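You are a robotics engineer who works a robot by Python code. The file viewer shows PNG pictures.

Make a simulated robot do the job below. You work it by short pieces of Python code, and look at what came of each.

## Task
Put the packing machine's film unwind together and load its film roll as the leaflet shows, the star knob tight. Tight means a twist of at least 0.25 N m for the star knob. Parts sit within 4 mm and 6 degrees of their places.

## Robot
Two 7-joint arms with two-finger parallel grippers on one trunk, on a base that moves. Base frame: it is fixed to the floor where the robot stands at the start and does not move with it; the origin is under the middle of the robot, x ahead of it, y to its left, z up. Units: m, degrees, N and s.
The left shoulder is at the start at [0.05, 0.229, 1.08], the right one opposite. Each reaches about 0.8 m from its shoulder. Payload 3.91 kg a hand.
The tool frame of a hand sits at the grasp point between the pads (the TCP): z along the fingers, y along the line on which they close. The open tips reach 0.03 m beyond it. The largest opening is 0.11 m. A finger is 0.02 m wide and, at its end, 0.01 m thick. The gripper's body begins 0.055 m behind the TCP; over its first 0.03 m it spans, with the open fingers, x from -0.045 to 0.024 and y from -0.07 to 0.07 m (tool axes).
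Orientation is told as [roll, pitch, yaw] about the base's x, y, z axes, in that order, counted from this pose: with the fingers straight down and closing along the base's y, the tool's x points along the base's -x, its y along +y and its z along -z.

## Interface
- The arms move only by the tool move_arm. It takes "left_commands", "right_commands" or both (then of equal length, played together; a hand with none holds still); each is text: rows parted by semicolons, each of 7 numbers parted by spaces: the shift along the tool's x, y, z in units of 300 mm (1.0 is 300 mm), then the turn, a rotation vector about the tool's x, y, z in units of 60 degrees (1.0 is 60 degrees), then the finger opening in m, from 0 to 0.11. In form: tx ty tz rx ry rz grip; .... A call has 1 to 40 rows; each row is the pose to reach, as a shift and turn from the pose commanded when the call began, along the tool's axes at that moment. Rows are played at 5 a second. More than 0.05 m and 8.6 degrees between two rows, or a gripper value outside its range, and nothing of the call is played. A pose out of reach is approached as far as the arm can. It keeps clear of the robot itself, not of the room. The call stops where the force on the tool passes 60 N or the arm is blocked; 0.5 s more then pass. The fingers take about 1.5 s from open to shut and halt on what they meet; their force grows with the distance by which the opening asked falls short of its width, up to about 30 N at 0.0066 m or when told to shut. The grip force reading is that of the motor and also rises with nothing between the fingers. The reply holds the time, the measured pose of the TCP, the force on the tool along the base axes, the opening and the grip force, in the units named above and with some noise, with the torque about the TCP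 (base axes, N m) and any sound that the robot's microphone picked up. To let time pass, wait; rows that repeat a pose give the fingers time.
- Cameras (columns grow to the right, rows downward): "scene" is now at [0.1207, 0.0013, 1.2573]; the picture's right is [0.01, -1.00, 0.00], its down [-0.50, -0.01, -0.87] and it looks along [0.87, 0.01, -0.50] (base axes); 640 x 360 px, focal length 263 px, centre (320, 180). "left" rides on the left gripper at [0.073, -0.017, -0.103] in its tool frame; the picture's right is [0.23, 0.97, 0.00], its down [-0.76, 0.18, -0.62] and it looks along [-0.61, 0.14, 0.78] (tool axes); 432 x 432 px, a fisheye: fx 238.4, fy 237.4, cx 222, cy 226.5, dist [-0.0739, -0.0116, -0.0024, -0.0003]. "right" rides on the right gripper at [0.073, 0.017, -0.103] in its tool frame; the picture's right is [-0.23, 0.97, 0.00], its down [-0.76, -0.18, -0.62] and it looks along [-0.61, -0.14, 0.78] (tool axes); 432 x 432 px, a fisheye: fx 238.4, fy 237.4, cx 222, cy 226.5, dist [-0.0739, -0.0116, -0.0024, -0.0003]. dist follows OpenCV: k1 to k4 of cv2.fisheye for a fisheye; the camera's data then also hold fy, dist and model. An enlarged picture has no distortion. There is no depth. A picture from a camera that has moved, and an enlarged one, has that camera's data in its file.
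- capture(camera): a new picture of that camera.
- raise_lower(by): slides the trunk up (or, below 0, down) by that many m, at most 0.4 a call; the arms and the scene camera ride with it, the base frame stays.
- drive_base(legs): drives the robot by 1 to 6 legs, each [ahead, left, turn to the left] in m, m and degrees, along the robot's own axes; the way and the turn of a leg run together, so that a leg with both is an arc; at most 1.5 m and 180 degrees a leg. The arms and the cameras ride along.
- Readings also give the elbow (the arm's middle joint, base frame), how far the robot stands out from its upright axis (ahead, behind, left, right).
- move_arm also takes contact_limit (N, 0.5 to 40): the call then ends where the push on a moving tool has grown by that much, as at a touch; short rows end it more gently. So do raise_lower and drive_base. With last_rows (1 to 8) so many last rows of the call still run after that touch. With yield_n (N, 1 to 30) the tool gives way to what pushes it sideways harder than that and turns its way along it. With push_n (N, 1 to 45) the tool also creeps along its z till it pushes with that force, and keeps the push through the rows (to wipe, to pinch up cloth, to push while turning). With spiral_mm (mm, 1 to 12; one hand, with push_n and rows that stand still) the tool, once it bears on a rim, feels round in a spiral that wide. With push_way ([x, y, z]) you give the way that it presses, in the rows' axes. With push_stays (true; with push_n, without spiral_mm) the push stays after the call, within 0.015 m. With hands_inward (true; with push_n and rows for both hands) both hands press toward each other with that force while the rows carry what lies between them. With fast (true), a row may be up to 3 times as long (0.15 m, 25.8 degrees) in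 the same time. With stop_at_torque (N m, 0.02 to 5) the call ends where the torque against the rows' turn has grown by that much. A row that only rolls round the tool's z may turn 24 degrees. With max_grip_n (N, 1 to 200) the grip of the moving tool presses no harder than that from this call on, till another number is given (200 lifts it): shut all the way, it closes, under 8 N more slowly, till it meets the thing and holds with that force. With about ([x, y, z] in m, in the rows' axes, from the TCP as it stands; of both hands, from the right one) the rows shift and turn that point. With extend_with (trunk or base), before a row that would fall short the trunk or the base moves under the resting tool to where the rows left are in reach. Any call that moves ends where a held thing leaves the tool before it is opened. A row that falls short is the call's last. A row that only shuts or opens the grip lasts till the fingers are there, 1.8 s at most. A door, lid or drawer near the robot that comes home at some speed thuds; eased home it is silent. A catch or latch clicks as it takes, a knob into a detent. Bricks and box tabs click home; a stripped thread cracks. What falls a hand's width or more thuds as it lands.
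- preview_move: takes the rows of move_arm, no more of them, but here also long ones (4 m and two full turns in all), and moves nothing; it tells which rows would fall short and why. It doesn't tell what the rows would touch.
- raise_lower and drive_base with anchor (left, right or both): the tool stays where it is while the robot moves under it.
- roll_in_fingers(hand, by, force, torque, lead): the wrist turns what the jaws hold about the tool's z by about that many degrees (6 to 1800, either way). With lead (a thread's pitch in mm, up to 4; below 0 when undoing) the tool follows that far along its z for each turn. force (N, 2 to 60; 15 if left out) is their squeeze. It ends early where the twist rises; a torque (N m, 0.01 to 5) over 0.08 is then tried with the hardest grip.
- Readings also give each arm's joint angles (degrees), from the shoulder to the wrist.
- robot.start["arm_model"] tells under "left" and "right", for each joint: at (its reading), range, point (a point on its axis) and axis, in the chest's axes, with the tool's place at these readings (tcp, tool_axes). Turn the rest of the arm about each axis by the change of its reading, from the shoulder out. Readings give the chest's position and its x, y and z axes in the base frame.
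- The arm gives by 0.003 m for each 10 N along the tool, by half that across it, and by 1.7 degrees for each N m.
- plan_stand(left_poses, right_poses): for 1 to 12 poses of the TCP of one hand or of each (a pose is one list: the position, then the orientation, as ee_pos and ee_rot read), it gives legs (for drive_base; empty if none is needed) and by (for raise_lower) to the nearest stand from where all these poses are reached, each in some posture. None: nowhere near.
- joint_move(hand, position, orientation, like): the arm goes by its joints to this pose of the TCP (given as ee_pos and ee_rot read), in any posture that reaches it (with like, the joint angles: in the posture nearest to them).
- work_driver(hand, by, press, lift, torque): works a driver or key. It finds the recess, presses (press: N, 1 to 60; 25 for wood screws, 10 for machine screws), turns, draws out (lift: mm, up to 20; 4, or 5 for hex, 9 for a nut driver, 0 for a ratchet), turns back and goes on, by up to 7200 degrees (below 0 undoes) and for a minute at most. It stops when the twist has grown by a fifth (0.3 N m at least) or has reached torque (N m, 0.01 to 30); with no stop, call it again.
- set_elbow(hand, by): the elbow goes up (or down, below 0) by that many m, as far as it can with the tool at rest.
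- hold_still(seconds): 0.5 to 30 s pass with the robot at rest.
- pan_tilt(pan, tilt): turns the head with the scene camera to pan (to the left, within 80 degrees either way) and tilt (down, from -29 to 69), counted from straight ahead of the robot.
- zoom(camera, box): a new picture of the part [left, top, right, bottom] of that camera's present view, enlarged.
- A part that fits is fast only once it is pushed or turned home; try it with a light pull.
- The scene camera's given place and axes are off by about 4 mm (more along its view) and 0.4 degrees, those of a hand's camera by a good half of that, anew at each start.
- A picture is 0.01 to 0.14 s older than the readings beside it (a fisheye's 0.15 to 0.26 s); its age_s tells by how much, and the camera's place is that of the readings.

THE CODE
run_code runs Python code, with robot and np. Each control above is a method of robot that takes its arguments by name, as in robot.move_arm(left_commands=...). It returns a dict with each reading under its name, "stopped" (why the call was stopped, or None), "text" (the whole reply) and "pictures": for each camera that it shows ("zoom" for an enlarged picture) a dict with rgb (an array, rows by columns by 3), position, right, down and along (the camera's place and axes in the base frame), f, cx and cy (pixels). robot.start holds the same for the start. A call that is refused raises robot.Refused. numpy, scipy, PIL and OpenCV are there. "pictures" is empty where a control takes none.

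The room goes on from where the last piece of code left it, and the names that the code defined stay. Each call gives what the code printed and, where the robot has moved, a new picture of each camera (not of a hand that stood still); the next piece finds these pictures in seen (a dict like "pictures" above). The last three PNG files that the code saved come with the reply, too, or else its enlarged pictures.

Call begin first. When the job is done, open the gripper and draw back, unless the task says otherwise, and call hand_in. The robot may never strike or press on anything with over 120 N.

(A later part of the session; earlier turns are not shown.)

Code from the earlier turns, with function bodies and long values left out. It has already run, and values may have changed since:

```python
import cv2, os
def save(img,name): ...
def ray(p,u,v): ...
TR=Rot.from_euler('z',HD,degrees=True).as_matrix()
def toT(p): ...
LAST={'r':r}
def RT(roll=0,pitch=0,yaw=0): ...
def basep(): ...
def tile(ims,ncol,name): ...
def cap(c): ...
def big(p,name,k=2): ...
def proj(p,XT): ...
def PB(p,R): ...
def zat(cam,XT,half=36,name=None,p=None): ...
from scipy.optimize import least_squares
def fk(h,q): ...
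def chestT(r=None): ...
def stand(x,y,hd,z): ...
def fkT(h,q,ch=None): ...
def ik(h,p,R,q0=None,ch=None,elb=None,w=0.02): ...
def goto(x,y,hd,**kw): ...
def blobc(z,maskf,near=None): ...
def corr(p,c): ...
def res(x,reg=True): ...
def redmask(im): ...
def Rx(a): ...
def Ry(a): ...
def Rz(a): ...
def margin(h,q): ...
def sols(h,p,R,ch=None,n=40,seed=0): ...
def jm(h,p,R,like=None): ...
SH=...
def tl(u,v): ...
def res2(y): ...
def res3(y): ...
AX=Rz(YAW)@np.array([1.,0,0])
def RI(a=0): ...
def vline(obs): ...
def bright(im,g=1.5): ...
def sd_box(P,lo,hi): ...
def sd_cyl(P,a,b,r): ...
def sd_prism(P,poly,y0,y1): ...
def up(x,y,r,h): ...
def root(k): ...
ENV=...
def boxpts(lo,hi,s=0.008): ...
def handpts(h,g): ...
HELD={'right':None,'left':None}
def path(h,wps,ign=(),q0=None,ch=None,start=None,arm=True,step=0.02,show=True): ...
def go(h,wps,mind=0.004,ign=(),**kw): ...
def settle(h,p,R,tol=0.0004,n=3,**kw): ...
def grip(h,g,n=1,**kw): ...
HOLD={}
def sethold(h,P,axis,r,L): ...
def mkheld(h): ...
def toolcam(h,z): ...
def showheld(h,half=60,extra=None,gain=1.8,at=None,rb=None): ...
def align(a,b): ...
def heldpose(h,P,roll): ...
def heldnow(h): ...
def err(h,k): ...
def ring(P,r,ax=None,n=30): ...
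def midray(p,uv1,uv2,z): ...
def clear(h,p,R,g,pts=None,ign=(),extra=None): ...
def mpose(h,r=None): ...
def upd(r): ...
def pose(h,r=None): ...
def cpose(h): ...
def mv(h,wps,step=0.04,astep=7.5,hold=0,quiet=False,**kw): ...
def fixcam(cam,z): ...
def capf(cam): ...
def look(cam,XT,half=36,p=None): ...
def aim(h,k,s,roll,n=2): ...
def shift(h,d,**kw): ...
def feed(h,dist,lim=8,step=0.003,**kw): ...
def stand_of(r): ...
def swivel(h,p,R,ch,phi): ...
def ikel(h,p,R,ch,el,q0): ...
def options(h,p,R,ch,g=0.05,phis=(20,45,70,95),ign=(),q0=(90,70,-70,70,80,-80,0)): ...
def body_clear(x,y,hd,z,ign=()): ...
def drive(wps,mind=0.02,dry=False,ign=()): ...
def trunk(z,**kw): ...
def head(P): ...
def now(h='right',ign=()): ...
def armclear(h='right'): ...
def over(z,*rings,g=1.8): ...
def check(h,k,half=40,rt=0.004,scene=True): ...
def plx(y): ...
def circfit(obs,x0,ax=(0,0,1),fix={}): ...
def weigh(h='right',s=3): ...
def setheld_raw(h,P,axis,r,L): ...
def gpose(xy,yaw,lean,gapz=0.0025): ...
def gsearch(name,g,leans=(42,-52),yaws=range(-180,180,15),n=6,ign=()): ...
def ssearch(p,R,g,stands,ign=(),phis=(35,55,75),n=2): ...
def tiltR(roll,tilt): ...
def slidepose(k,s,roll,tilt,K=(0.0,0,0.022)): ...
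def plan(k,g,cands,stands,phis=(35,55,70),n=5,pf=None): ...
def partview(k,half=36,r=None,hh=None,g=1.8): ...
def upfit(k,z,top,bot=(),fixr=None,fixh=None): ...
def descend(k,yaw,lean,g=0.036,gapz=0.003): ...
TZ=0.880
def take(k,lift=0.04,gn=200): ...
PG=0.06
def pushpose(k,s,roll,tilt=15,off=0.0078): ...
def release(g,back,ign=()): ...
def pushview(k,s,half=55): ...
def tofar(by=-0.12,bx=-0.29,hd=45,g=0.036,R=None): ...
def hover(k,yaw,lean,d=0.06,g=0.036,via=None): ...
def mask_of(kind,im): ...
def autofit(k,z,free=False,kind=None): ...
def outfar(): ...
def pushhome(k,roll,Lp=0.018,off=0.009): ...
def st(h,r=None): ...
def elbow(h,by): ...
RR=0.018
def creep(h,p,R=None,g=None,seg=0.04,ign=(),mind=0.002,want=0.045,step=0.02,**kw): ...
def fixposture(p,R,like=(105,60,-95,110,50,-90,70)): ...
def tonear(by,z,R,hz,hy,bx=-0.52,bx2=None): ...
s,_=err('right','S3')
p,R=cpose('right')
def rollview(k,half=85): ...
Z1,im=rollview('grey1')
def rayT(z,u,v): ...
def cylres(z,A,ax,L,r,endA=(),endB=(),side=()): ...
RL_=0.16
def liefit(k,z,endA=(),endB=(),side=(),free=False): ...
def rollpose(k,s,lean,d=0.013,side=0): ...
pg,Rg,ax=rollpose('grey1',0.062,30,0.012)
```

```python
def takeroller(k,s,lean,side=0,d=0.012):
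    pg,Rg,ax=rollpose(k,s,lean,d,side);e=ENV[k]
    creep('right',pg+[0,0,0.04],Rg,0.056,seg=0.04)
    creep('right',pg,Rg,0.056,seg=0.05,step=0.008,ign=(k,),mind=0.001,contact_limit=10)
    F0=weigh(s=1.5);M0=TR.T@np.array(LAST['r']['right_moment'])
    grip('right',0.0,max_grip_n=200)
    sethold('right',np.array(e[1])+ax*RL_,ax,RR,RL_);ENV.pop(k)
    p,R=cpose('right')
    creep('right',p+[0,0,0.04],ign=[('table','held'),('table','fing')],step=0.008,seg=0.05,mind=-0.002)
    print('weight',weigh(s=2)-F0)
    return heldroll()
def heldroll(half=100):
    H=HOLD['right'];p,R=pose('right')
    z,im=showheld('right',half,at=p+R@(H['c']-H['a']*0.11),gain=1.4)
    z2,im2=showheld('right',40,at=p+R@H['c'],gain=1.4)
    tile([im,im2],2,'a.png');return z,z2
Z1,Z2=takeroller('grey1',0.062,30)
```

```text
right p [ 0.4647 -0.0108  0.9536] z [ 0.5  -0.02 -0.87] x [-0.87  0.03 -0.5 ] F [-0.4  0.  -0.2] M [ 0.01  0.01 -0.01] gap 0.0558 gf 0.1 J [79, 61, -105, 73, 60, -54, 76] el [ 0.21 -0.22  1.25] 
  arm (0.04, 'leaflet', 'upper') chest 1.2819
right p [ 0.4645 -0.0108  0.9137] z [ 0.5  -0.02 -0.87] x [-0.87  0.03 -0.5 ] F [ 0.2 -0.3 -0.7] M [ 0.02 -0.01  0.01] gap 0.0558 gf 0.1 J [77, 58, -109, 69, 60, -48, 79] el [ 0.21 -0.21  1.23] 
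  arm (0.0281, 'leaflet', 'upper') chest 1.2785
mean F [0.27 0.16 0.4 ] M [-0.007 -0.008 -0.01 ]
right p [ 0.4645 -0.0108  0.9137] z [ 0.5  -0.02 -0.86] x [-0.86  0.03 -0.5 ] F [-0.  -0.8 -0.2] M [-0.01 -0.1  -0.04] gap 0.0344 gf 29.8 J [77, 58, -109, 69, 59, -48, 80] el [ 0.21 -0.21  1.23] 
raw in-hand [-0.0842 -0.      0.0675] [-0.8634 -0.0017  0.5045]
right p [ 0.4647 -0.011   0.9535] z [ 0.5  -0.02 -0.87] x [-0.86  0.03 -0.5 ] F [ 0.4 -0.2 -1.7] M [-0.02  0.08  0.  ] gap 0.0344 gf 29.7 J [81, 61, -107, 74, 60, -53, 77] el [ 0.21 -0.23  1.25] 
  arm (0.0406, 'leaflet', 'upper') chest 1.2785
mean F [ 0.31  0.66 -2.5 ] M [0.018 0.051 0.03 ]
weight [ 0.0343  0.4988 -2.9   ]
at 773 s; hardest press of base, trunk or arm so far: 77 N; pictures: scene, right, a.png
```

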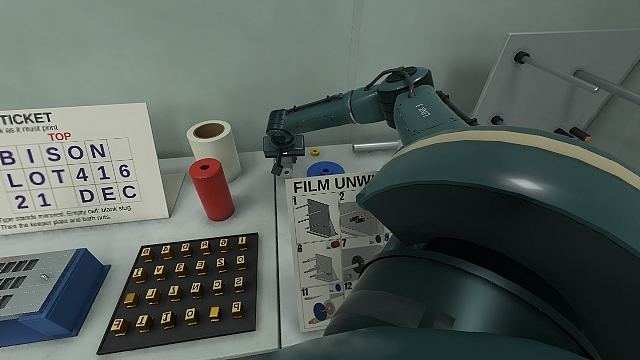

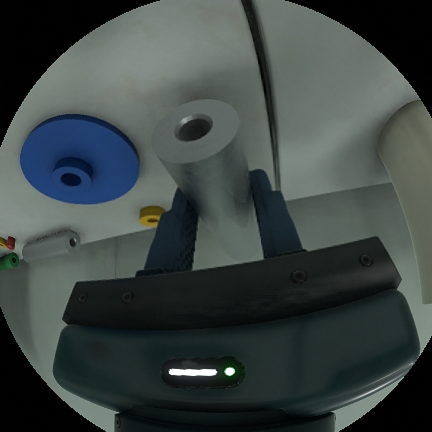

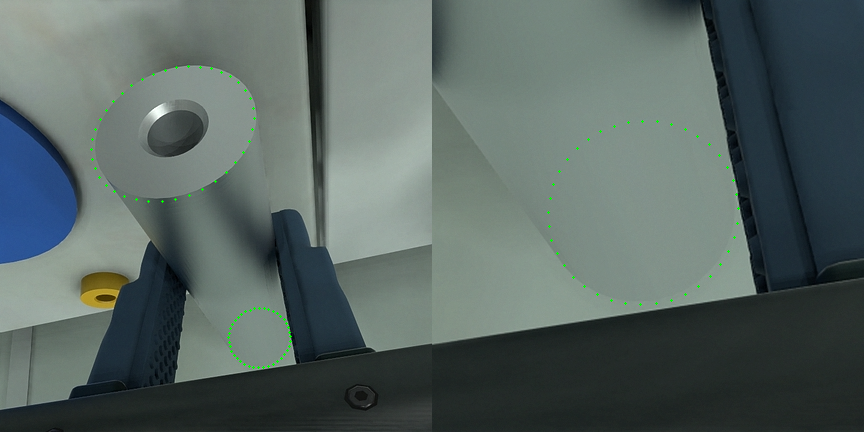

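```python
creep('right',[0.40,-0.01,1.10],seg=0.06,want=0.05,step=0.02)
creep('right',[0.36,0.04,1.245],RT(0,-30,10),seg=0.06,want=0.05,step=0.02)
trunk(1.283)
drive([(-0.56,-0.03,None),(-0.56,-0.03,0)]);st('right')
p1,R1_=heldpose('right',SH['S1']-AX*0.06,180);print(p1,R1_[:,2])
(x,y),hd=basep()
path('right',[([x+0.56,y-0.22,1.255],R1_)])
for roll in (180,200,220):
    p1,R1_=heldpose('right',SH['S1']-AX*0.02,roll);p2,_=heldpose('right',SH['S1']+AX*0.12,roll)
    for p in (p1,p2):
        print(roll,[(o[0],o[1].tolist(),o[3]) for o in options('right',p,R1_,stand(-0.48,-0.38,0,1.283),0.035,(70,100),q0=(100,60,-90,110,60,-100,40))])
```

```text
right p [ 0.4002 -0.0099  1.1   ] z [ 0.5  -0.02 -0.87] x [-0.86  0.03 -0.5 ] F [-0.4  0.1 -2.4] M [ 0.01  0.11 -0.01] gap 0.0344 gf 30.0 J [94, 73, -99, 99, 61, -78, 78] el [ 0.19 -0.28  1.29] 
  arm (0.0764, 'leaflet', 'upper') chest 1.2836
right p [0.3595 0.04   1.2456] z [ 0.5   0.09 -0.86] x [-0.85 -0.15 -0.51] F [ 0.  -0.1 -1.5] M [0.01 0.02 0.02] gap 0.0344 gf 29.7 J [112, 67, -94, 101, 73, -93, 66] el [ 0.2  -0.26  1.33] 
  arm (0.1092, 'leaflet', 'upper') chest 1.28
chest z 1.28 None
drive clearance (0.0641, 'leaflet', 'right held')
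base [-0.559 -0.027] -1.0 None
right p [-0.0619 -0.4475  1.2476] z [ 0.4  -0.3  -0.86] x [-0.7   0.51 -0.51] F [-0.9 -0.8 -0.8] M [ 0.03  0.02 -0.04] gap 0.0344 gf 29.9 J [112, 67, -94, 101, 73, -93, 66] el [-0.39 -0.54  1.33] 
[ 0.0399 -0.5936  1.2562] [ 0.5045  0.0048 -0.8634]
path 11 [(0.0829, ('leaflet', 'held'), 10), (0.1175, ('lg2', 'held'), 7), (0.1508, ('leaflet', 'fing'), 10)] ikerr 0 margin 22 q [108.5  44.4 -90.1  95.2  81.4 -81.8  49.9]
180 [(70, [127, 42, -116, 96, 93, -68, 52], (0.2344, 'S1', 'fore')), (100, [97, 44, -75, 96, 74, -90, 49], (0.2344, 'S1', 'fore'))]
180 [(70, [112, 21, -111, 49, 101, -67, 27], (0.1445, 'S1', 'fore')), (100, [99, 22, -79, 49, 73, -80, 26], (0.1445, 'S1', 'fore'))]
200 [(70, [131, 49, -124, 97, 110, -51, 46], (0.2344, 'S1', 'fore')), (100, [97, 53, -77, 97, 88, -74, 50], (0.2344, 'S1', 'fore'))]
200 [(70, [112, 27, -114, 50, 121, -58, 22], (0.1445, 'S1', 'fore')), (100, [99, 29, -80, 50, 92, -71, 26], (0.1445, 'S1', 'fore'))]
220 [(70, [132, 54, -131, 96, 133, -38, 32], (0.2344, 'S1', 'fore')), (100, [93, 60, -76, 96, 103, -58, 46], (0.2344, 'S1', 'fore'))]
220 [(70, [110, 32, -115, 49, 145, -53, 13], (0.1445, 'S1', 'fore')), (100, [96, 34, -80, 49, 113, -62, 22], (0.1445, 'S1', 'fore'))]
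at 784 s; hardest press of base, trunk or arm so far: 77 N; pictures: scene, right, left
```

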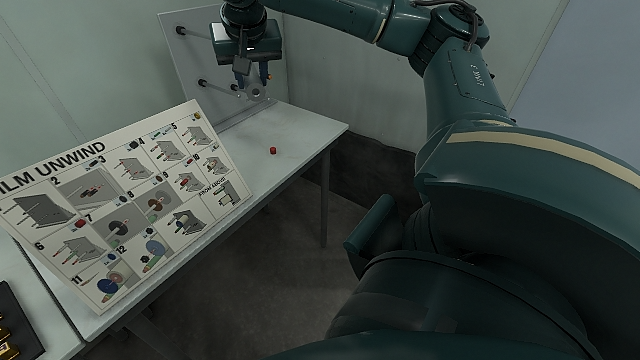

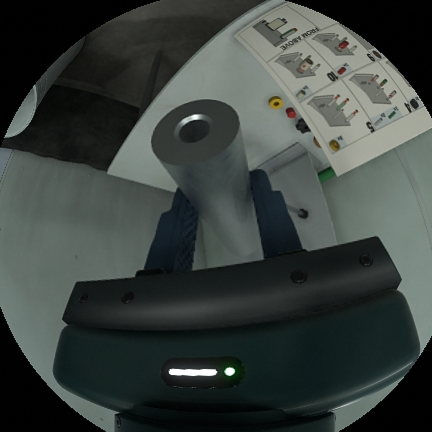

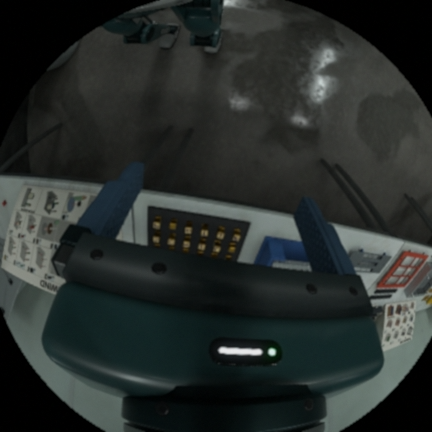

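```python
p1,R1_=heldpose('right',SH['S1']-AX*0.06,180)
(x,y),hd=basep()
go('right',[([x+0.53,y-0.22,1.256],R1_)],step=0.025,astep=5,quiet=True)
drive([(-0.56,-0.38,0),(-0.48,-0.38,0)]);head(SH['S1'])
go('right',[heldpose('right',SH['S1']-AX*0.02,180)],step=0.02,hold=2)
aim('right','S1',-0.01,180,n=1)
def checkroller(k):
    c,a=heldnow('right');zs=look('scene',SH[k],30)
    i1=over(zs,ring(c,HOLD['right']['r'],a),ring(SH[k],0.004),g=1.3)[:,104:536]
    H=HOLD['right'];p,R=pose('right')
    z,im=showheld('right',100,at=p+R@(H['c']-H['a']*0.11),gain=1.4)
    tile([cv2.resize(i1,None,fx=1.2,fy=1.2,interpolation=cv2.INTER_CUBIC),im],2,'a.png');return zs
zs=checkroller('S1')
```

```text
drive clearance (0.0448, 'S1', 'right held')
base [-0.481 -0.38 ] -0.2 None
right p [ 0.08   -0.5933  1.2561] z [ 0.51  0.01 -0.86] x [-0.86 -0.01 -0.51] F [ 0.3  0.2 -1.4] M [-0.    0.06 -0.02] gap 0.0344 gf 30.0 J [108, 45, -90, 96, 81, -82, 50] el [-0.21 -0.81  1.36] 
  S1: depth -10.0 mm, to plate 214.3; lateral y,z [0.2 0.3] angle y,z [0.2 0.2]
at 795 s; hardest press of base, trunk or arm so far: 77 N; pictures: scene, right, left, a.png
```

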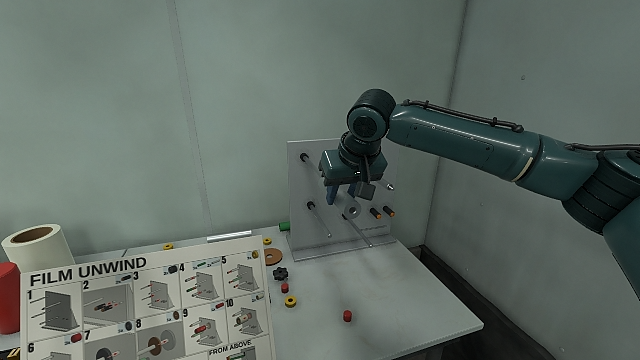

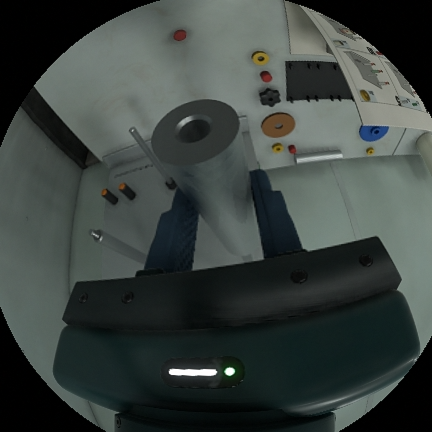

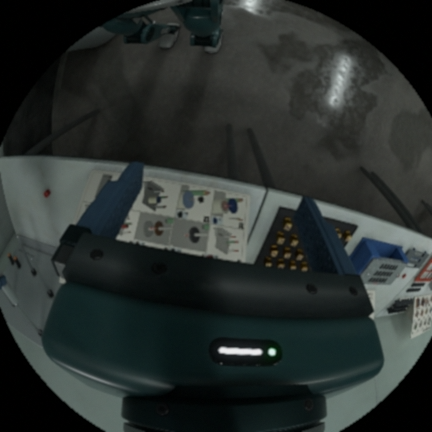

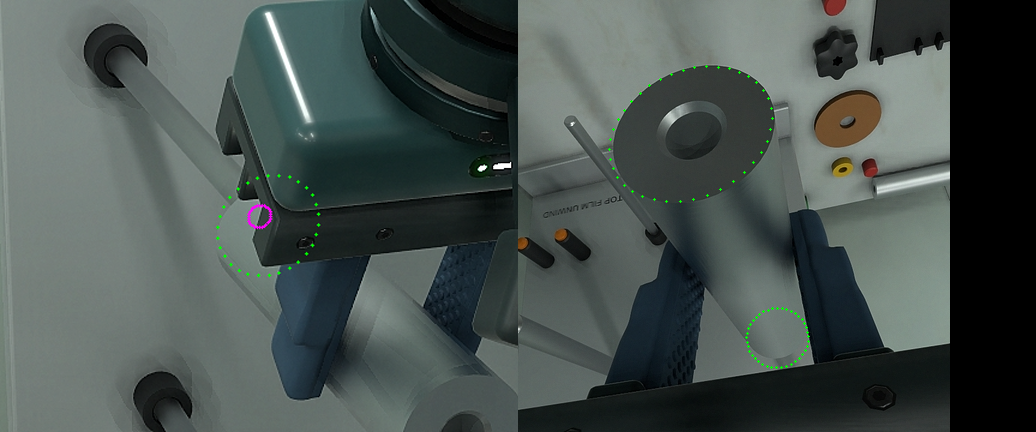

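```python
H=HOLD['right'];p,R=pose('right')
z2,im2=showheld('right',36,ring(SH['S1'],0.006),at=p+R@H['c'],gain=1.0)
g=cv2.cvtColor(z2['rgb'],cv2.COLOR_RGB2GRAY);cl=cv2.createCLAHE(6,(4,4)).apply(g)
tile([bright(im2,1.5),np.dstack([cl]*3)],2,'a.png')
```

```text
at 795 s; hardest press of base, trunk or arm so far: 77 N; pictures: a.png
```

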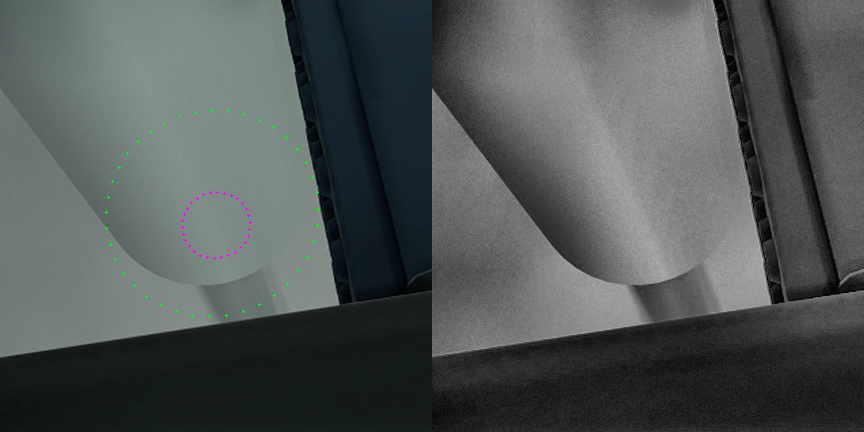

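```python
def pivotfit(z,pts,piv=(0,0,0.018)):
    H=HOLD['right'];p,R=pose('right');piv=np.array(piv)
    def un(t):
        Q=Ry(t);return piv+Q@(H['c']-piv),Q@H['a']
    def f(x):
        c,a=un(x[0]);return cylres(z,p+R@c,R@a,0,H['r'],endA=pts)
    s=least_squares(f,[0.1],diff_step=0.1,x_scale=1);best=min(np.arange(-10,10,0.1),key=lambda t:np.sum(np.square(f([t]))))
    print('pivot',round(best,1),np.round(f([best]),1));H['c'],H['a']=un(best);mkheld('right')
pivotfit(z2,[(205,285),(140,262),(270,262)]);err('right','S1')
aim('right','S1',-0.006,180,n=2)
def nose(k):
    H=HOLD['right'];p,R=pose('right')
    z2=look('right',p+R@H['c'],36);g=cv2.createCLAHE(5,(4,4)).apply(cv2.cvtColor(z2['rgb'],cv2.COLOR_RGB2GRAY))
    zz=dict(z2);zz['rgb']=np.dstack([g]*3);c,a=heldnow('right')
    save(over(zz,ring(c,H['r'],a),np.vstack([ring(SH[k]+AX*0.03,0.006,n=16),ring(SH[k],0.006,n=16)]),g=1.1),'a.png');return z2
z2=nose('S1')
```

```text
pivot 3.3 [ 0.2 -0.  -0. ]
  S1: depth -10.1 mm, to plate 214.5; lateral y,z [ 0.2 -5.3] angle y,z [ 0.22 -3.1 ]
  S1: depth -6.2 mm, to plate 210.5; lateral y,z [-0.8 -0.6] angle y,z [-0.31 -0.3 ]
at 797 s; hardest press of base, trunk or arm so far: 77 N; pictures: scene, a.png
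```

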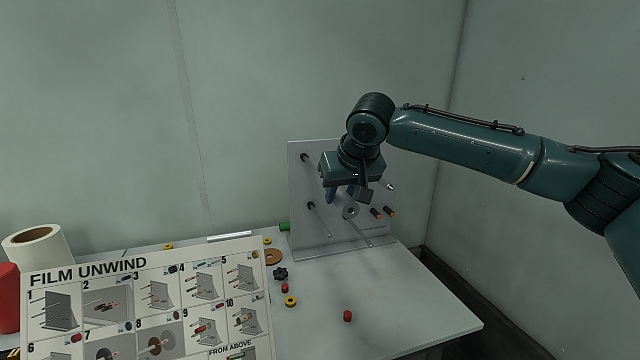

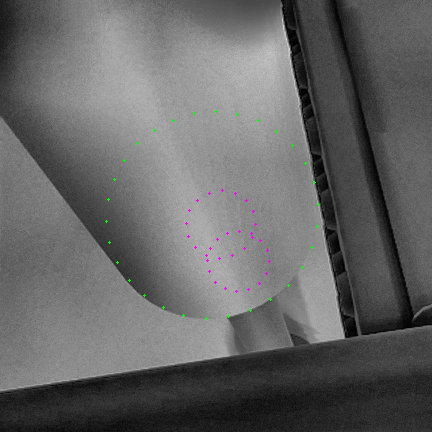

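```python
shift('right',[0,0.0006,0.0007],quiet=True,hold=1)
feed('right',0.03,8,0.002);s,_=err('right','S1')
if s>0.015:
    feed('right',0.09,10,0.004);s,_=err('right','S1')
```

```text
right p [ 0.1227 -0.5925  1.2562] z [ 0.55  0.01 -0.83] x [-0.83 -0.01 -0.55] F [ 0.4 -1.  -2.8] M [-0.03  0.13 -0.07] gap 0.0344 gf 30.1 J [106, 41, -89, 87, 78, -78, 47] el [-0.19 -0.8   1.35] 
  S1: depth 23.6 mm, to plate 180.7; lateral y,z [0.3 0.6] angle y,z [ 0.01 -0.  ]
right p [ 0.2122 -0.5918  1.2569] z [ 0.55  0.01 -0.83] x [-0.83 -0.01 -0.55] F [-3.3 -3.   2.1] M [-0.04  0.25 -0.04] gap 0.0344 gf 30.0 J [104, 26, -89, 56, 80, -74, 31] el [-0.15 -0.72  1.35] 
  S1: depth 113.2 mm, to plate 91.1; lateral y,z [0.1 1.3] angle y,z [ 0.01 -0.  ]
at 806 s; hardest press of base, trunk or arm so far: 77 N; pictures: scene, right
```

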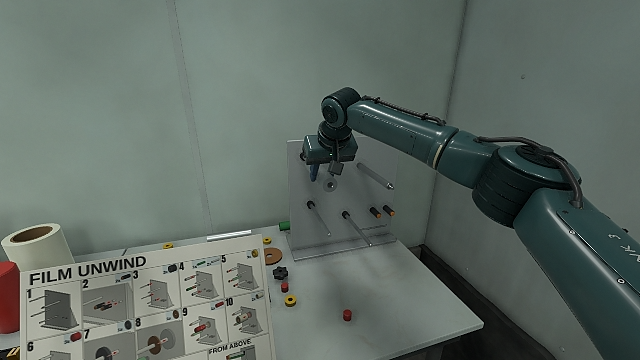

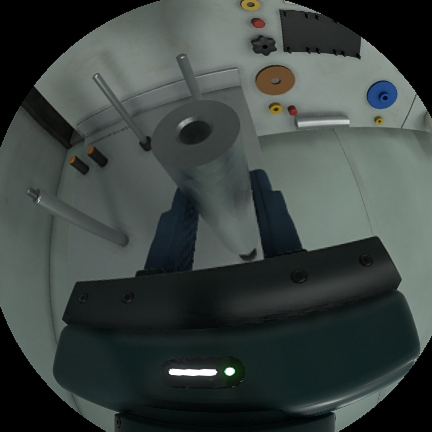

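```python
def axpose(k,s,roll): return SH[k]+AX*(s-0.03),RI(roll)     # finger tips at depth s
def rollerhome(k,s,roll=100,stack=0.018+0.16,name=None):
    L=plx(SH[k][1])-SH[k][0];name='r'+k
    grip('right',0.06);HELD['right']=None
    ENV[name]=('cyl',SH[k]+AX*(s-0.16),SH[k]+AX*s,RR)
    p,R=cpose('right')
    go('right',[(p+[-0.015,0,0.045],R),(p+[-0.11,0,0.045],R)],step=0.02,quiet=True)
    go('right',[(*axpose(k,s-0.16-0.03,roll),0.06)],step=0.025,astep=6,quiet=True)
    go('right',[(*axpose(k,s-0.16-0.01,roll),0.018)],step=0.01,hold=5,quiet=True)
    ENV.pop(name)
    d,bad,q=path('right',[axpose(k,L-stack,roll)],ign=[(k,'fing')]);assert d>0.004 and bad<0.003
    mv('right',[axpose(k,L-stack-0.008,roll)],step=0.004,contact_limit=10,quiet=True)
    if not LAST['r']['stopped']: feed('right',0.016,12,0.001)
    p,R=pose('right');T=p+R[:,2]*0.03;print('tips to plate',plx(T[1])-T[0])
    ENV[name]=('cyl',root(k)-AX*stack,root(k)-AX*0.018,RR)
    p,R=cpose('right');mv('right',[(p-AX*0.06,R)],step=0.015,hold=2,quiet=True);upd(robot.hold_still(seconds=0.5))
    z=look('right',SH[k]+AX*0.02,45);zs=look('scene',root(k)-AX*0.06,36)
    tile([over(z,ring(root(k)-AX*stack,RR),ring(SH[k],0.004),g=1.4),bright(zs['rgb'],1.3)[:,104:536]],2,'a.png')
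rollerhome('S1',s)
```

```text
right p [ 0.2122 -0.5918  1.2569] z [ 0.55  0.01 -0.83] x [-0.83 -0.01 -0.55] F [ 1.   0.4 -0.8] M [-0.01 -0.01  0.02] gap 0.0595 gf 0.1 J [104, 26, -89, 56, 80, -74, 31] el [-0.16 -0.72  1.35] 
path 5 [(0.0586, ('S1', 'body'), 4), (0.0916, ('S1', 'wrist'), 4), (0.1015, ('leaflet', 'body'), 4)] ikerr 0 margin 32 q [ 102.5   41.3 -114.    93.3   -5.1  -50.    31. ]
right p [ 0.203  -0.5914  1.2388] z [1.   0.01 0.  ] x [ 0.01 -0.99 -0.17] F [-4.6 -1.7  1.2] M [-0.01  0.01 -0.07] gap 0.018 gf 0.0 J [103, 41, -114, 93, -5, -50, 32] el [-0.19 -0.8   1.32] stopped in row 16 (right hand): the force on the tool changed by as much as was asked; the commanded pose now 
tips to plate 0.17798558819271054
at 826 s; hardest press of base, trunk or arm so far: 77 N; pictures: scene, right, a.png
```

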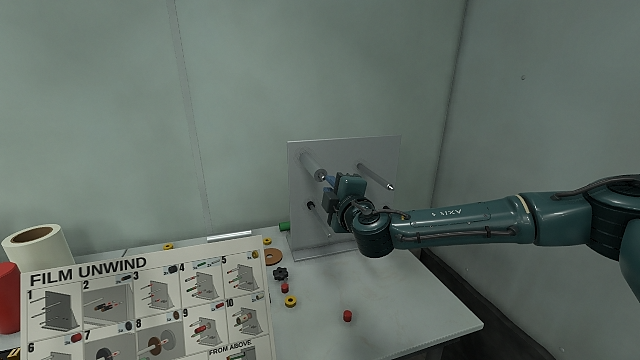

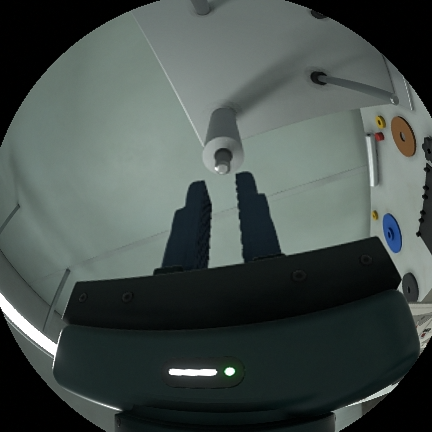

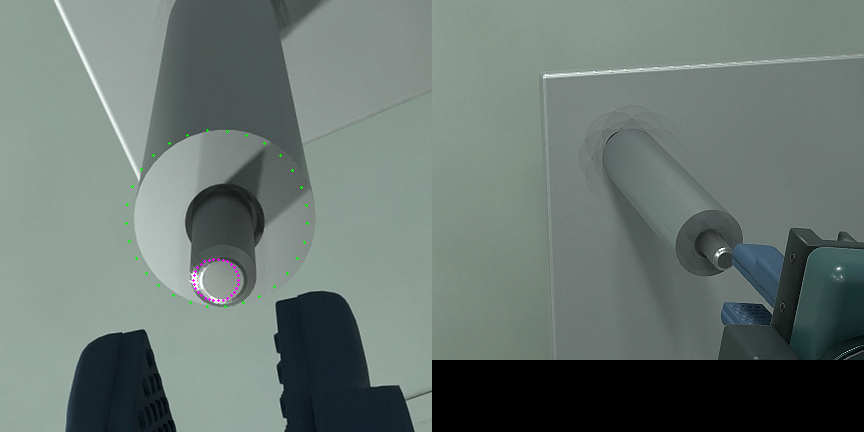

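```python
tofar(-0.19,-0.29,g=0.046)
drive([(-0.29,-0.19,52),(-0.262,-0.19,52)])
def sideR(yw,side,lean=0): return Rz(yw)@Rx(side)@Ry(-lean)@RT()
Rg=sideR(90,-20)
print(Rg)
elbow('right',0.05)
creep('right',[0.45,-0.20,1.17],sideR(45,-15,15),0.046,seg=0.06,want=0.06)
creep('right',[0.525,-0.33,1.02],Rg,0.046,seg=0.04,want=0.06)
upd(robot.hold_still(seconds=0.5))
Z1,im=rollview('grey2');save(im,'a.png')
```

```text
drive clearance (0.0486, 'S1', 'right fing')
base [-0.502 -0.377] -0.2 None
chest z 1.2798 None
drive clearance (0.0827, 'leaflet', 'right fing')
base [-0.501 -0.189] 45.9 None
drive clearance (0.0821, 'leaflet', 'right fing')
base [-0.29  -0.191] 44.9 None
right p [ 0.3147 -0.0533  1.2613] z [ 0.69  0.12 -0.71] x [-0.7  -0.13 -0.7 ] F [ 0.5 -0.5  0.4] M [-0.01  0.02 -0.01] gap 0.0459 gf 0.0 J [116, 57, -101, 110, 62, -92, 84] el [ 0.2  -0.37  1.36] 
clear now [(0.1045, 'leaflet', 'cam'), (0.1274, 'leaflet', 'upper'), (0.1354, 'lg1', 'cam')]
drive clearance (0.1033, 'leaflet', 'right cam')
base [-0.265 -0.189] 52.0 None
[[-0.     -0.9397  0.342 ]
 [-1.      0.     -0.    ]
 [ 0.     -0.342  -0.9397]]
right p [0.3211 0.0217 1.2603] z [ 0.67  0.21 -0.71] x [-0.68 -0.21 -0.71] F [ 0.   0.5 -0.5] M [-0.03  0.01 -0.04] gap 0.0459 gf 0.2 J [133, 54, -122, 110, 69, -83, 88] el [ 0.23 -0.32  1.41] 
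right p [ 0.4499 -0.2004  1.1702] z [ 0.36  0.   -0.93] x [-0.64 -0.73 -0.25] F [-0.5 -0.4  0.3] M [0.01 0.02 0.  ] gap 0.0459 gf 0.1 J [131, 85, -122, 94, 76, -88, 12] el [ 0.21 -0.45  1.3 ] 
  arm (0.0779, 'rS1', 'upper') chest 1.2804
  elbow up (0.0562, 'rS1', 'upper') -> (0.0578, 'rS1', 'upper')
  elbow up (0.0536, 'rS1', 'upper') -> (0.0591, 'rS1', 'upper')
  elbow up (0.059, 'rS1', 'upper') -> (0.0732, 'rS1', 'upper')
right p [ 0.5247 -0.33    1.0202] z [ 0.34 -0.   -0.94] x [-0.01 -1.   -0.  ] F [0.7 0.3 0.2] M [ 0.02 -0.01  0.01] gap 0.0459 gf 0.1 J [1, 91, -20, 71, 85, -57, -52] el [ 0.21 -0.46  1.28] 
  arm (0.0574, 'rS1', 'upper') chest 1.285
at 861 s; hardest press of base, trunk or arm so far: 77 N; pictures: scene, right, left, a.png
```

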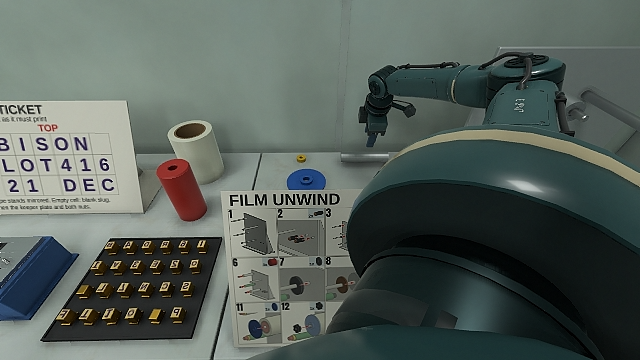

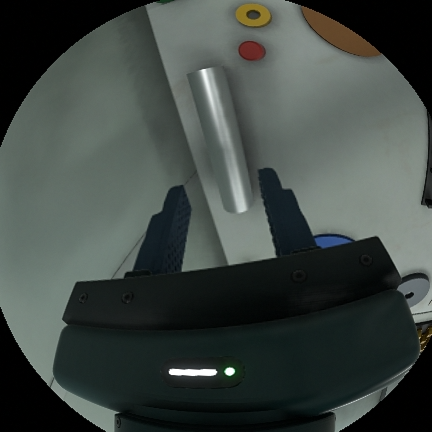

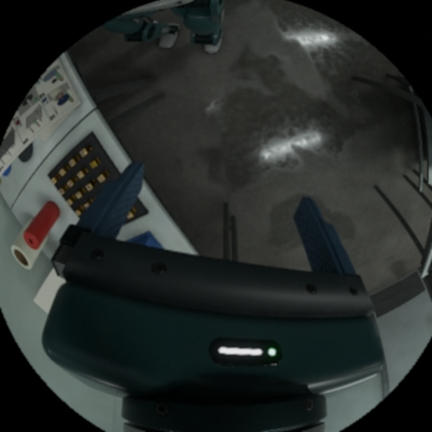

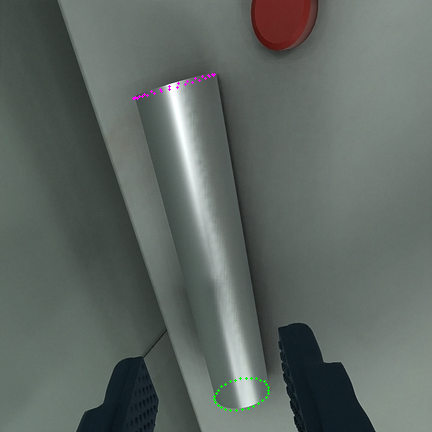

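```python
liefit('grey2',Z1,[(241,409)],[(175,81)],[(135,99),(218,76),(213,398),(268,390)])
e=ENV['grey2'];a=np.array(e[2]);b=np.array(e[1]);ax=(b-a)/np.linalg.norm(b-a);yw=np.degrees(np.arctan2(ax[1],ax[0]))
Rg=sideR(yw,-20);C=(a+b)/2;pg=C+Rg[:,2]*(0.005-0.03)
print(pg,clear('right',pg,Rg,0.044)[:4])
creep('right',pg-Rg[:,2]*0.045,Rg,0.044,seg=0.02,want=0.055)
if armclear()[0]<0.055: elbow('right',0.03);print(armclear())
creep('right',pg,Rg,0.044,seg=0.016,want=0.045,step=0.008,ign=('grey2',),mind=0.0005,contact_limit=10)
upd(robot.hold_still(seconds=0.5))
Z1,im=rollview('grey2',100);save(im,'a.png')
```

```text
grey2 [ 0.5696 -0.2512  0.898 ] yaw -91.3 0.16000005273320203 0.018000156913711544 [0.6 0.3 0.2 0.2 0.2 0.1]
[ 0.5592 -0.331   0.9215] [(0.0024, 'table', 'fing'), (0.004, 'grey2', 'fing'), (0.0389, 'wall', 'body'), (0.0482, 'wall', 'fing')]
  elbow up (0.0458, 'leaflet', 'upper') -> (0.0532, 'leaflet', 'upper')
  elbow up (0.0358, 'leaflet', 'upper') -> (0.0483, 'leaflet', 'upper')
right p [ 0.5439 -0.3309  0.9636] z [ 0.34 -0.01 -0.94] x [-0.02 -1.    0.  ] F [0.6 0.3 0.3] M [ 0.04 -0.   -0.01] gap 0.0437 gf 0.0 J [36, 81, -54, 59, 82, -54, -56] el [ 0.22 -0.44  1.24] 
  arm (0.0377, 'leaflet', 'upper') chest 1.2843
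right p [ 0.5439 -0.3309  0.9636] z [ 0.34 -0.01 -0.94] x [-0.02 -1.   -0.  ] F [0.3 0.2 0.2] M [0.   0.05 0.  ] gap 0.0437 gf 0.0 J [76, 82, -104, 59, 92, -48, -56] el [ 0.23 -0.43  1.26] 
(0.0577, 'leaflet', 'upper')
right p [ 0.5592 -0.331   0.9213] z [ 0.35 -0.01 -0.94] x [-0.02 -1.   -0.  ] F [0.3 0.5 0. ] M [0.02 0.01 0.03] gap 0.0437 gf 0.2 J [67, 74, -104, 46, 102, -42, -63] el [ 0.24 -0.4   1.24] 
  arm (0.0403, 'leaflet', 'upper') chest 1.2841
at 871 s; hardest press of base, trunk or arm so far: 77 N; pictures: scene, right, a.png
```

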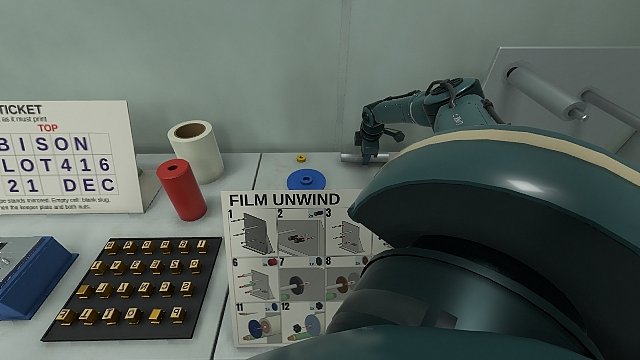

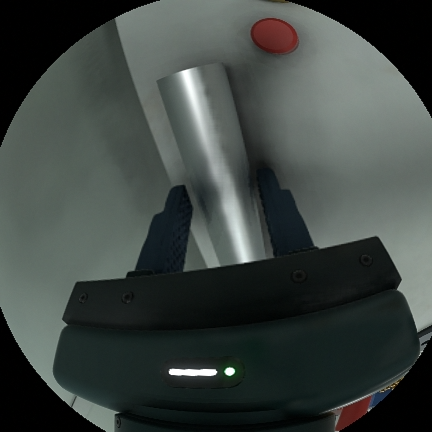

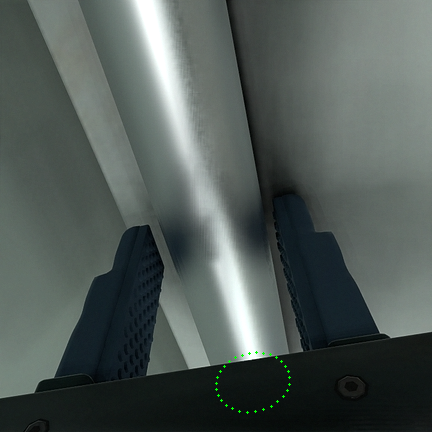

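```python
grip('right',0.0,max_grip_n=200)
sethold('right',b,ax,RR,RL_);ENV.pop('grey2')
def midpose(C,R):
    H=HOLD['right'];return np.array(C)-R@(H['c']-H['a']*RL_/2),R
IG=[('table','held'),('table','fing')]
p,R=cpose('right')
creep('right',p+[0,0,0.008],ign=IG,step=0.004,mind=-0.003);weigh(s=0.7)
creep('right',*midpose([0.555,-0.295,TZ+RR+0.008],R),ign=IG,step=0.01,seg=0.03)
creep('right',*midpose([0.47,-0.295,TZ+RR+0.008],sideR(yw,-5)),ign=IG,step=0.01,seg=0.03)
creep('right',*midpose([0.46,-0.295,TZ+RR+0.008],sideR(0,0)),ign=IG,step=0.01,seg=0.03,astep=4)
def setdown(lim=4,maxd=0.014):
    p,R=cpose('right');mv('right',[(p-[0,0,maxd],R)],step=0.001,contact_limit=lim)
setdown();c,a=heldnow('right');print(c,a)
```

```text
right p [ 0.5592 -0.331   0.9213] z [ 0.35 -0.01 -0.94] x [-0.02 -1.    0.  ] F [-0.4  0.5  0.9] M [-0.03 -0.04 -0.03] gap 0.035 gf 30.0 J [67, 74, -104, 46, 102, -42, -63] el [ 0.24 -0.4   1.24] 
raw in-hand [-0.08   -0.0001  0.0249] [-1.     -0.0022  0.0008]
right p [ 0.5594 -0.3311  0.9291] z [ 0.35 -0.01 -0.94] x [-0.02 -1.    0.  ] F [-0.  -0.6 -2.6] M [0.01 0.03 0.  ] gap 0.035 gf 30.2 J [68, 75, -104, 48, 100, -43, -63] el [ 0.24 -0.4   1.24] 
  arm (0.0432, 'leaflet', 'upper') chest 1.2841
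mean F [-0.3 -0.8 -1.6] M [0.013 0.015 0.01 ]
right p [ 0.5468 -0.2945  0.9295] z [ 0.35 -0.01 -0.94] x [-0.02 -1.    0.  ] F [ 1.  -0.4 -2.3] M [-0.    0.04 -0.01] gap 0.035 gf 29.8 J [71, 75, -104, 55, 92, -44, -52] el [ 0.23 -0.4   1.25] 
  arm (0.0463, 'leaflet', 'upper') chest 1.2841
right p [ 0.4679 -0.2952  0.9307] z [ 0.09 -0.   -1.  ] x [-0.02 -1.    0.  ] F [-0.8  0.2 -2.9] M [-0.02  0.02 -0.02] gap 0.035 gf 29.9 J [75, 82, -107, 67, 97, -57, -52] el [ 0.23 -0.43  1.26] 
  arm (0.0564, 'leaflet', 'upper') chest 1.2843
right p [ 0.4601 -0.2951  0.931 ] z [ 0. -0. -1.] x [-1. -0.  0.] F [ 0.7 -0.4 -2.4] M [ 0.01 -0.05  0.06] gap 0.035 gf 29.9 J [78, 80, -109, 65, 102, -61, 33] el [ 0.23 -0.42  1.26] 
  arm (0.0576, 'leaflet', 'upper') chest 1.2851
right p [ 0.4602 -0.2948  0.9229] z [-0. -0. -1.] x [-1. -0.  0.] F [ 0.1  0.4 -2.8] M [-0.02  0.02  0.02] gap 0.035 gf 29.9 J [76, 80, -109, 64, 103, -60, 33] el [ 0.23 -0.42  1.26] stopped in row 11 (right hand): the force on the tool changed by as much as was asked; the commanded pose now 
[ 0.5401 -0.2948  0.8978] [ 1.      0.0017 -0.0026]
at 888 s; hardest press of base, trunk or arm so far: 77 N; pictures: scene, right
```

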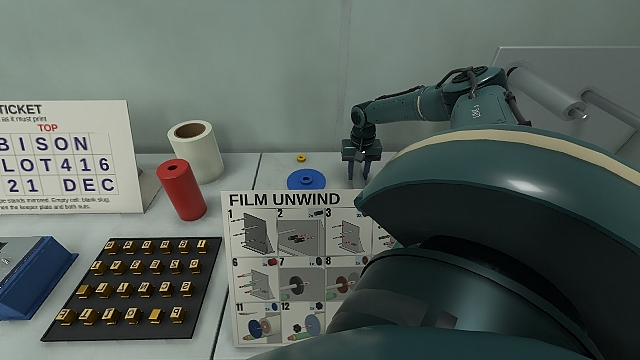

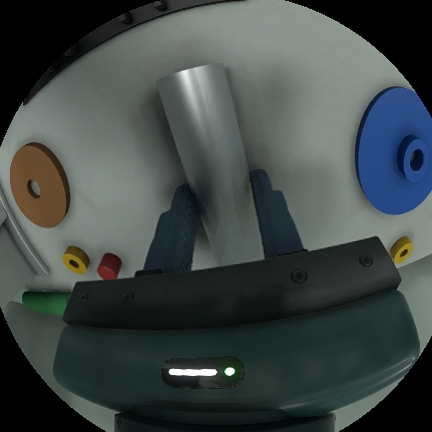

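```python
grip('right',0.056);HELD['right']=None
a=np.array([a[0],a[1],0]);a/=np.linalg.norm(a);c[2]=TZ+RR
ENV['grey2']=('cyl',c-a*RL_,c,RR)
p,R=cpose('right')
creep('right',[0.44,-0.27,1.02],RT(0,-15,0),seg=0.04,ign=IG)
drive([(-0.265,-0.189,44),(-0.29,-0.19,44)])
creep('right',[0.41,-0.295,0.99],RT(0,-30,0),seg=0.04,want=0.055)
upd(robot.hold_still(seconds=0.5))
Z1,im=rollview('grey2');save(im,'a.png')
```

```text
right p [ 0.4604 -0.2949  0.9231] z [-0. -0. -1.] x [-1. -0.  0.] F [ 0.4 -0.7  0.1] M [0.02 0.02 0.01] gap 0.0562 gf 0.0 J [76, 80, -109, 64, 103, -60, 33] el [ 0.23 -0.42  1.26] 
right p [ 0.44   -0.2701  1.0194] z [ 0.26 -0.01 -0.97] x [-0.97  0.   -0.26] F [-0.7 -0.2  0.2] M [-0.01 -0.02 -0.03] gap 0.0562 gf 0.1 J [85, 94, -100, 93, 77, -66, 55] el [ 0.19 -0.48  1.28] 
  arm (0.0453, 'rS1', 'upper') chest 1.2851
drive clearance (0.0223, 'S1', 'right upper')
base [-0.286 -0.191] 44.1 None
  elbow up (0.0367, 'S1', 'upper') -> (0.0437, 'S1', 'upper')
right p [ 0.4091 -0.2944  0.9908] z [ 0.5  -0.   -0.87] x [-0.87 -0.   -0.5 ] F [ 0.4 -0.3 -0.8] M [0.01 0.02 0.  ] gap 0.0562 gf 0.1 J [3, 82, -19, 99, 51, -61, 66] el [ 0.14 -0.53  1.23] 
  arm (0.0236, 'leaflet', 'fore') chest 1.2819
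at 900 s; hardest press of base, trunk or arm so far: 77 N; pictures: scene, right, left, a.png
```

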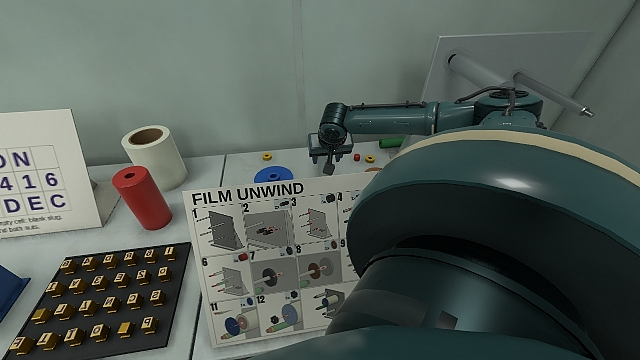

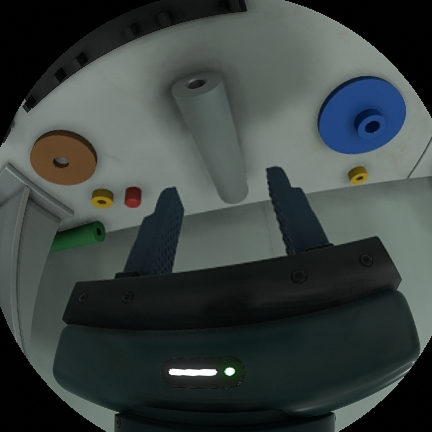

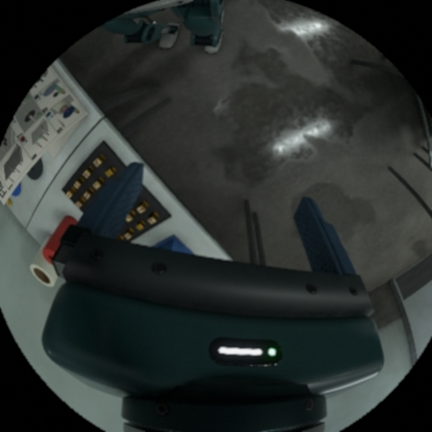

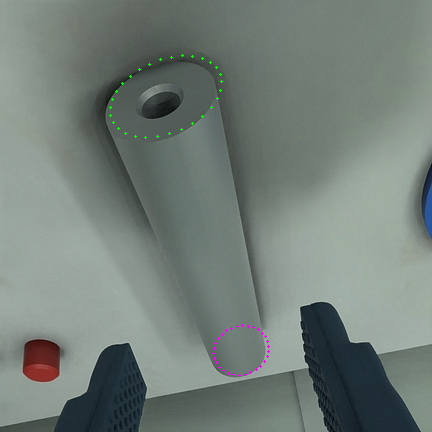

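```python
liefit('grey2',Z1,[(106,115),(218,85),(150,141),(168,61)],[(238,377)],[(209,355),(265,345)])
creep('right',[0.44,-0.27,1.10],seg=0.04)
drive([(-0.30,-0.12,44),(-0.30,-0.12,28)])
st('right');now()
elbow('right',0.08);now()
```

```text
grey2 [ 0.3811 -0.2965  0.898 ] yaw -0.2 0.16000003412228658 0.018000232216960097 [ 0.4  0.3  0.   0.2  0.7 -0.   0.1]
  elbow up (0.033, 'S1', 'upper') -> (0.0303, 'S1', 'upper')
  elbow up (0.0314, 'S1', 'upper') -> (0.0329, 'S1', 'upper')
right p [ 0.4398 -0.2699  1.0998] z [ 0.5  -0.   -0.86] x [-0.86 -0.   -0.5 ] F [1.  0.4 0.3] M [-0.04  0.02  0.  ] gap 0.0562 gf 0.0 J [41, 82, -40, 96, 59, -76, 58] el [ 0.16 -0.5   1.25] 
  arm (0.0359, 'S1', 'upper') chest 1.284
drive clearance (0.0397, 'leaflet', 'right upper')
base [-0.303 -0.116] 28.1 None
right p [ 0.3744 -0.3951  1.0991] z [ 0.48 -0.14 -0.86] x [-0.83  0.24 -0.5 ] F [-0.4  0.   0.2] M [0.03 0.02 0.01] gap 0.0562 gf 0.1 J [41, 82, -40, 96, 59, -76, 58] el [ 0.04 -0.54  1.25] 
clear now [(0.0606, 'leaflet', 'cam'), (0.0627, 'leaflet', 'fore'), (0.0827, 'lg2', 'cam')]
right p [ 0.3744 -0.3942  1.1001] z [ 0.48 -0.14 -0.86] x [-0.83  0.24 -0.5 ] F [ 0.  -0.4  0.1] M [-0.04 -0.    0.01] gap 0.0562 gf 0.0 J [126, 83, -133, 96, 66, -66, 63] el [ 0.04 -0.54  1.31] 
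    ['right hand out of reach, approached as far as the arm can: row 1']
clear now [(0.0608, 'leaflet', 'cam'), (0.0831, 'lg2', 'cam'), (0.0868, 'leaflet', 'fore')]
at 910 s; hardest press of base, trunk or arm so far: 77 N; pictures: scene, right, left
```

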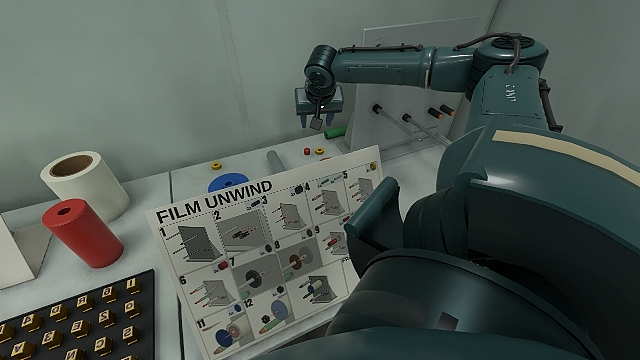

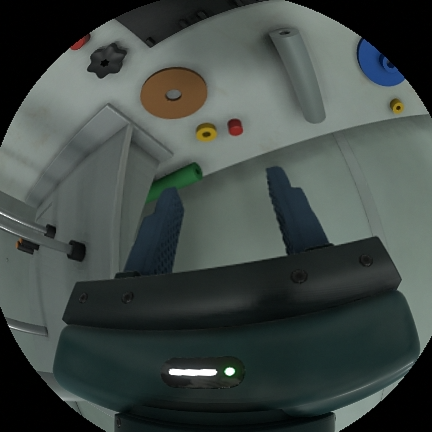

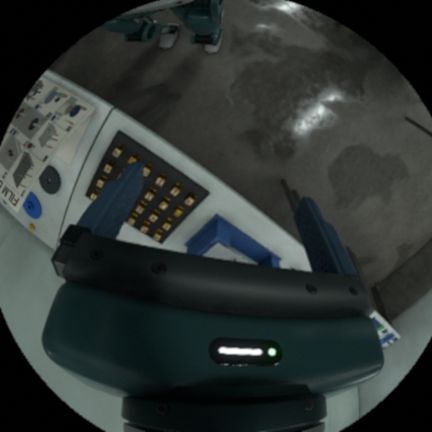

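```python
for lean in (30,22):
    pg,Rg,ax=rollpose('grey2',0.07,lean,0.012)
    for s in [(-0.303,-0.116,28),(-0.265,-0.17,28),(-0.265,-0.2,35)]:
        print(lean,s,[(o[0],o[1].tolist(),o[3][:2]) for o in options('right',pg,Rg,stand(*s,1.283),0.056,(45,60,75),ign=('grey2',))])
```

```text
30 (-0.303, -0.116, 28) [(45, [91, 50, -140, 64, 82, -26, 61], (0.0312, 'leaflet')), (60, [82, 55, -120, 64, 72, -34, 57], (0.0121, 'leaflet')), (75, [68, 57, -96, 64, 64, -41, 52], (-0.0106, 'leaflet'))]
30 (-0.265, -0.17, 28) [(45, [96, 47, -144, 76, 66, -30, 83], (0.0583, 'leaflet')), (60, [86, 53, -124, 76, 60, -39, 76], (0.0386, 'leaflet')), (75, [71, 56, -100, 76, 54, -46, 68], (0.0095, 'leaflet'))]
30 (-0.265, -0.2, 35) [(45, [98, 54, -145, 81, 60, -33, 90], (0.0696, 'leaflet')), (60, [86, 61, -125, 81, 56, -41, 82], (0.0428, 'rS1')), (75, [67, 64, -96, 81, 51, -49, 74], (0.0231, 'leaflet'))]
22 (-0.303, -0.116, 28) [(45, [90, 47, -138, 55, 105, -33, 38], (0.0393, 'leaflet')), (60, [82, 51, -119, 55, 91, -40, 40], (0.0221, 'leaflet')), (75, [71, 53, -97, 55, 78, -47, 39], (-0.0012, 'leaflet'))]
22 (-0.265, -0.17, 28) [(45, [95, 45, -142, 69, 90, -33, 60], (0.0683, 'leaflet')), (60, [86, 51, -123, 69, 79, -41, 59], (0.048, 'leaflet')), (75, [73, 54, -101, 69, 69, -50, 56], (0.0189, 'leaflet'))]
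22 (-0.265, -0.2, 35) [(45, [98, 53, -145, 75, 83, -33, 69], (0.0807, 'leaflet')), (60, [87, 59, -124, 75, 74, -42, 66], (0.0509, 'rS1')), (75, [70, 62, -98, 75, 65, -51, 62], (0.0272, 'leaflet'))]
at 910 s; hardest press of base, trunk or arm so far: 77 N; pictures: none, as the robot has not moved
```

```python
creep('right',[0.40,-0.29,1.10],RT(0,-22,0),seg=0.05)
drive([(-0.303,-0.116,32),(-0.268,-0.18,32)])
creep('right',[0.43,-0.296,1.0],RT(0,-22,0),seg=0.04,want=0.06)
if armclear()[0]<0.06: elbow('right',0.02)
Z1,Z2=takeroller('grey2',0.071,22,d=0.0125)
```

```text
right p [ 0.4    -0.2902  1.1   ] z [ 0.37  0.   -0.93] x [-0.93 -0.   -0.37] F [ 0.1 -0.3 -0.3] M [ 0.   -0.03  0.03] gap 0.0562 gf 0.1 J [111, 66, -120, 84, 83, -64, 48] el [ 0.1  -0.48  1.33] 
  arm (0.1112, 'S1', 'upper') chest 1.2847
drive clearance (0.0598, 'S1', 'right upper')
base [-0.266 -0.181] 32.3 None
  elbow up (0.0545, 'S1', 'upper') -> (0.0709, 'S1', 'upper')
  elbow up (0.0567, 'S1', 'upper') -> (0.0717, 'rS1', 'upper')
right p [ 0.4304 -0.2963  0.9998] z [ 0.37 -0.   -0.93] x [-0.93  0.   -0.37] F [-0.1 -0.  -0.3] M [ 0.01 -0.03  0.  ] gap 0.0562 gf 0.0 J [104, 61, -131, 84, 79, -50, 62] el [ 0.17 -0.49  1.31] 
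  arm (0.0599, 'rS1', 'upper') chest 1.2859
right p [ 0.4304 -0.2963  0.9998] z [ 0.37 -0.   -0.93] x [-0.93  0.   -0.37] F [ 0.1  0.3 -0.2] M [0.01 0.01 0.  ] gap 0.0562 gf 0.1 J [110, 58, -141, 84, 83, -46, 63] el [ 0.18 -0.48  1.33] 
right p [ 0.4458 -0.2969  0.9539] z [ 0.38 -0.   -0.92] x [-0.92  0.   -0.38] F [-0.3 -0.2  1.1] M [ 0.02 -0.01 -0.02] gap 0.0562 gf 0.0 J [98, 56, -134, 76, 81, -42, 62] el [ 0.18 -0.46  1.29] 
  arm (0.0709, 'rS1', 'upper') chest 1.2852
right p [ 0.446  -0.2968  0.914 ] z [ 0.38 -0.   -0.92] x [-0.92  0.   -0.38] F [-0.4  0.1  0.1] M [-0.01 -0.    0.  ] gap 0.0562 gf 0.0 J [86, 55, -124, 72, 76, -41, 62] el [ 0.19 -0.46  1.26] 
  arm (0.0514, 'leaflet', 'upper') chest 1.2848
mean F [0.14 0.01 0.  ] M [-0.001  0.014  0.03 ]
right p [ 0.446  -0.2968  0.914 ] z [ 0.37 -0.   -0.93] x [-0.93  0.   -0.37] F [ 0.2 -0.3  0.5] M [-0.03 -0.14 -0.02] gap 0.0347 gf 30.3 J [86, 55, -123, 71, 77, -41, 62] el [ 0.19 -0.46  1.26] 
raw in-hand [-0.0823  0.0001  0.0504] [-0.9278 -0.0006  0.373 ]
right p [ 0.4462 -0.297   0.9542] z [ 0.37 -0.   -0.93] x [-0.93  0.   -0.37] F [ 0.2 -0.7 -1.9] M [-0.02  0.03 -0.03] gap 0.0348 gf 30.1 J [91, 59, -122, 76, 77, -47, 60] el [ 0.18 -0.48  1.28] 
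  arm (0.054, 'rS1', 'upper') chest 1.2848
mean F [ 0.39 -0.47 -2.6 ] M [-0.022  0.005  0.   ]
weight [ 0.2478 -0.4781 -2.6   ]
at 929 s; hardest press of base, trunk or arm so far: 77 N; pictures: scene, right, left, a.png
```

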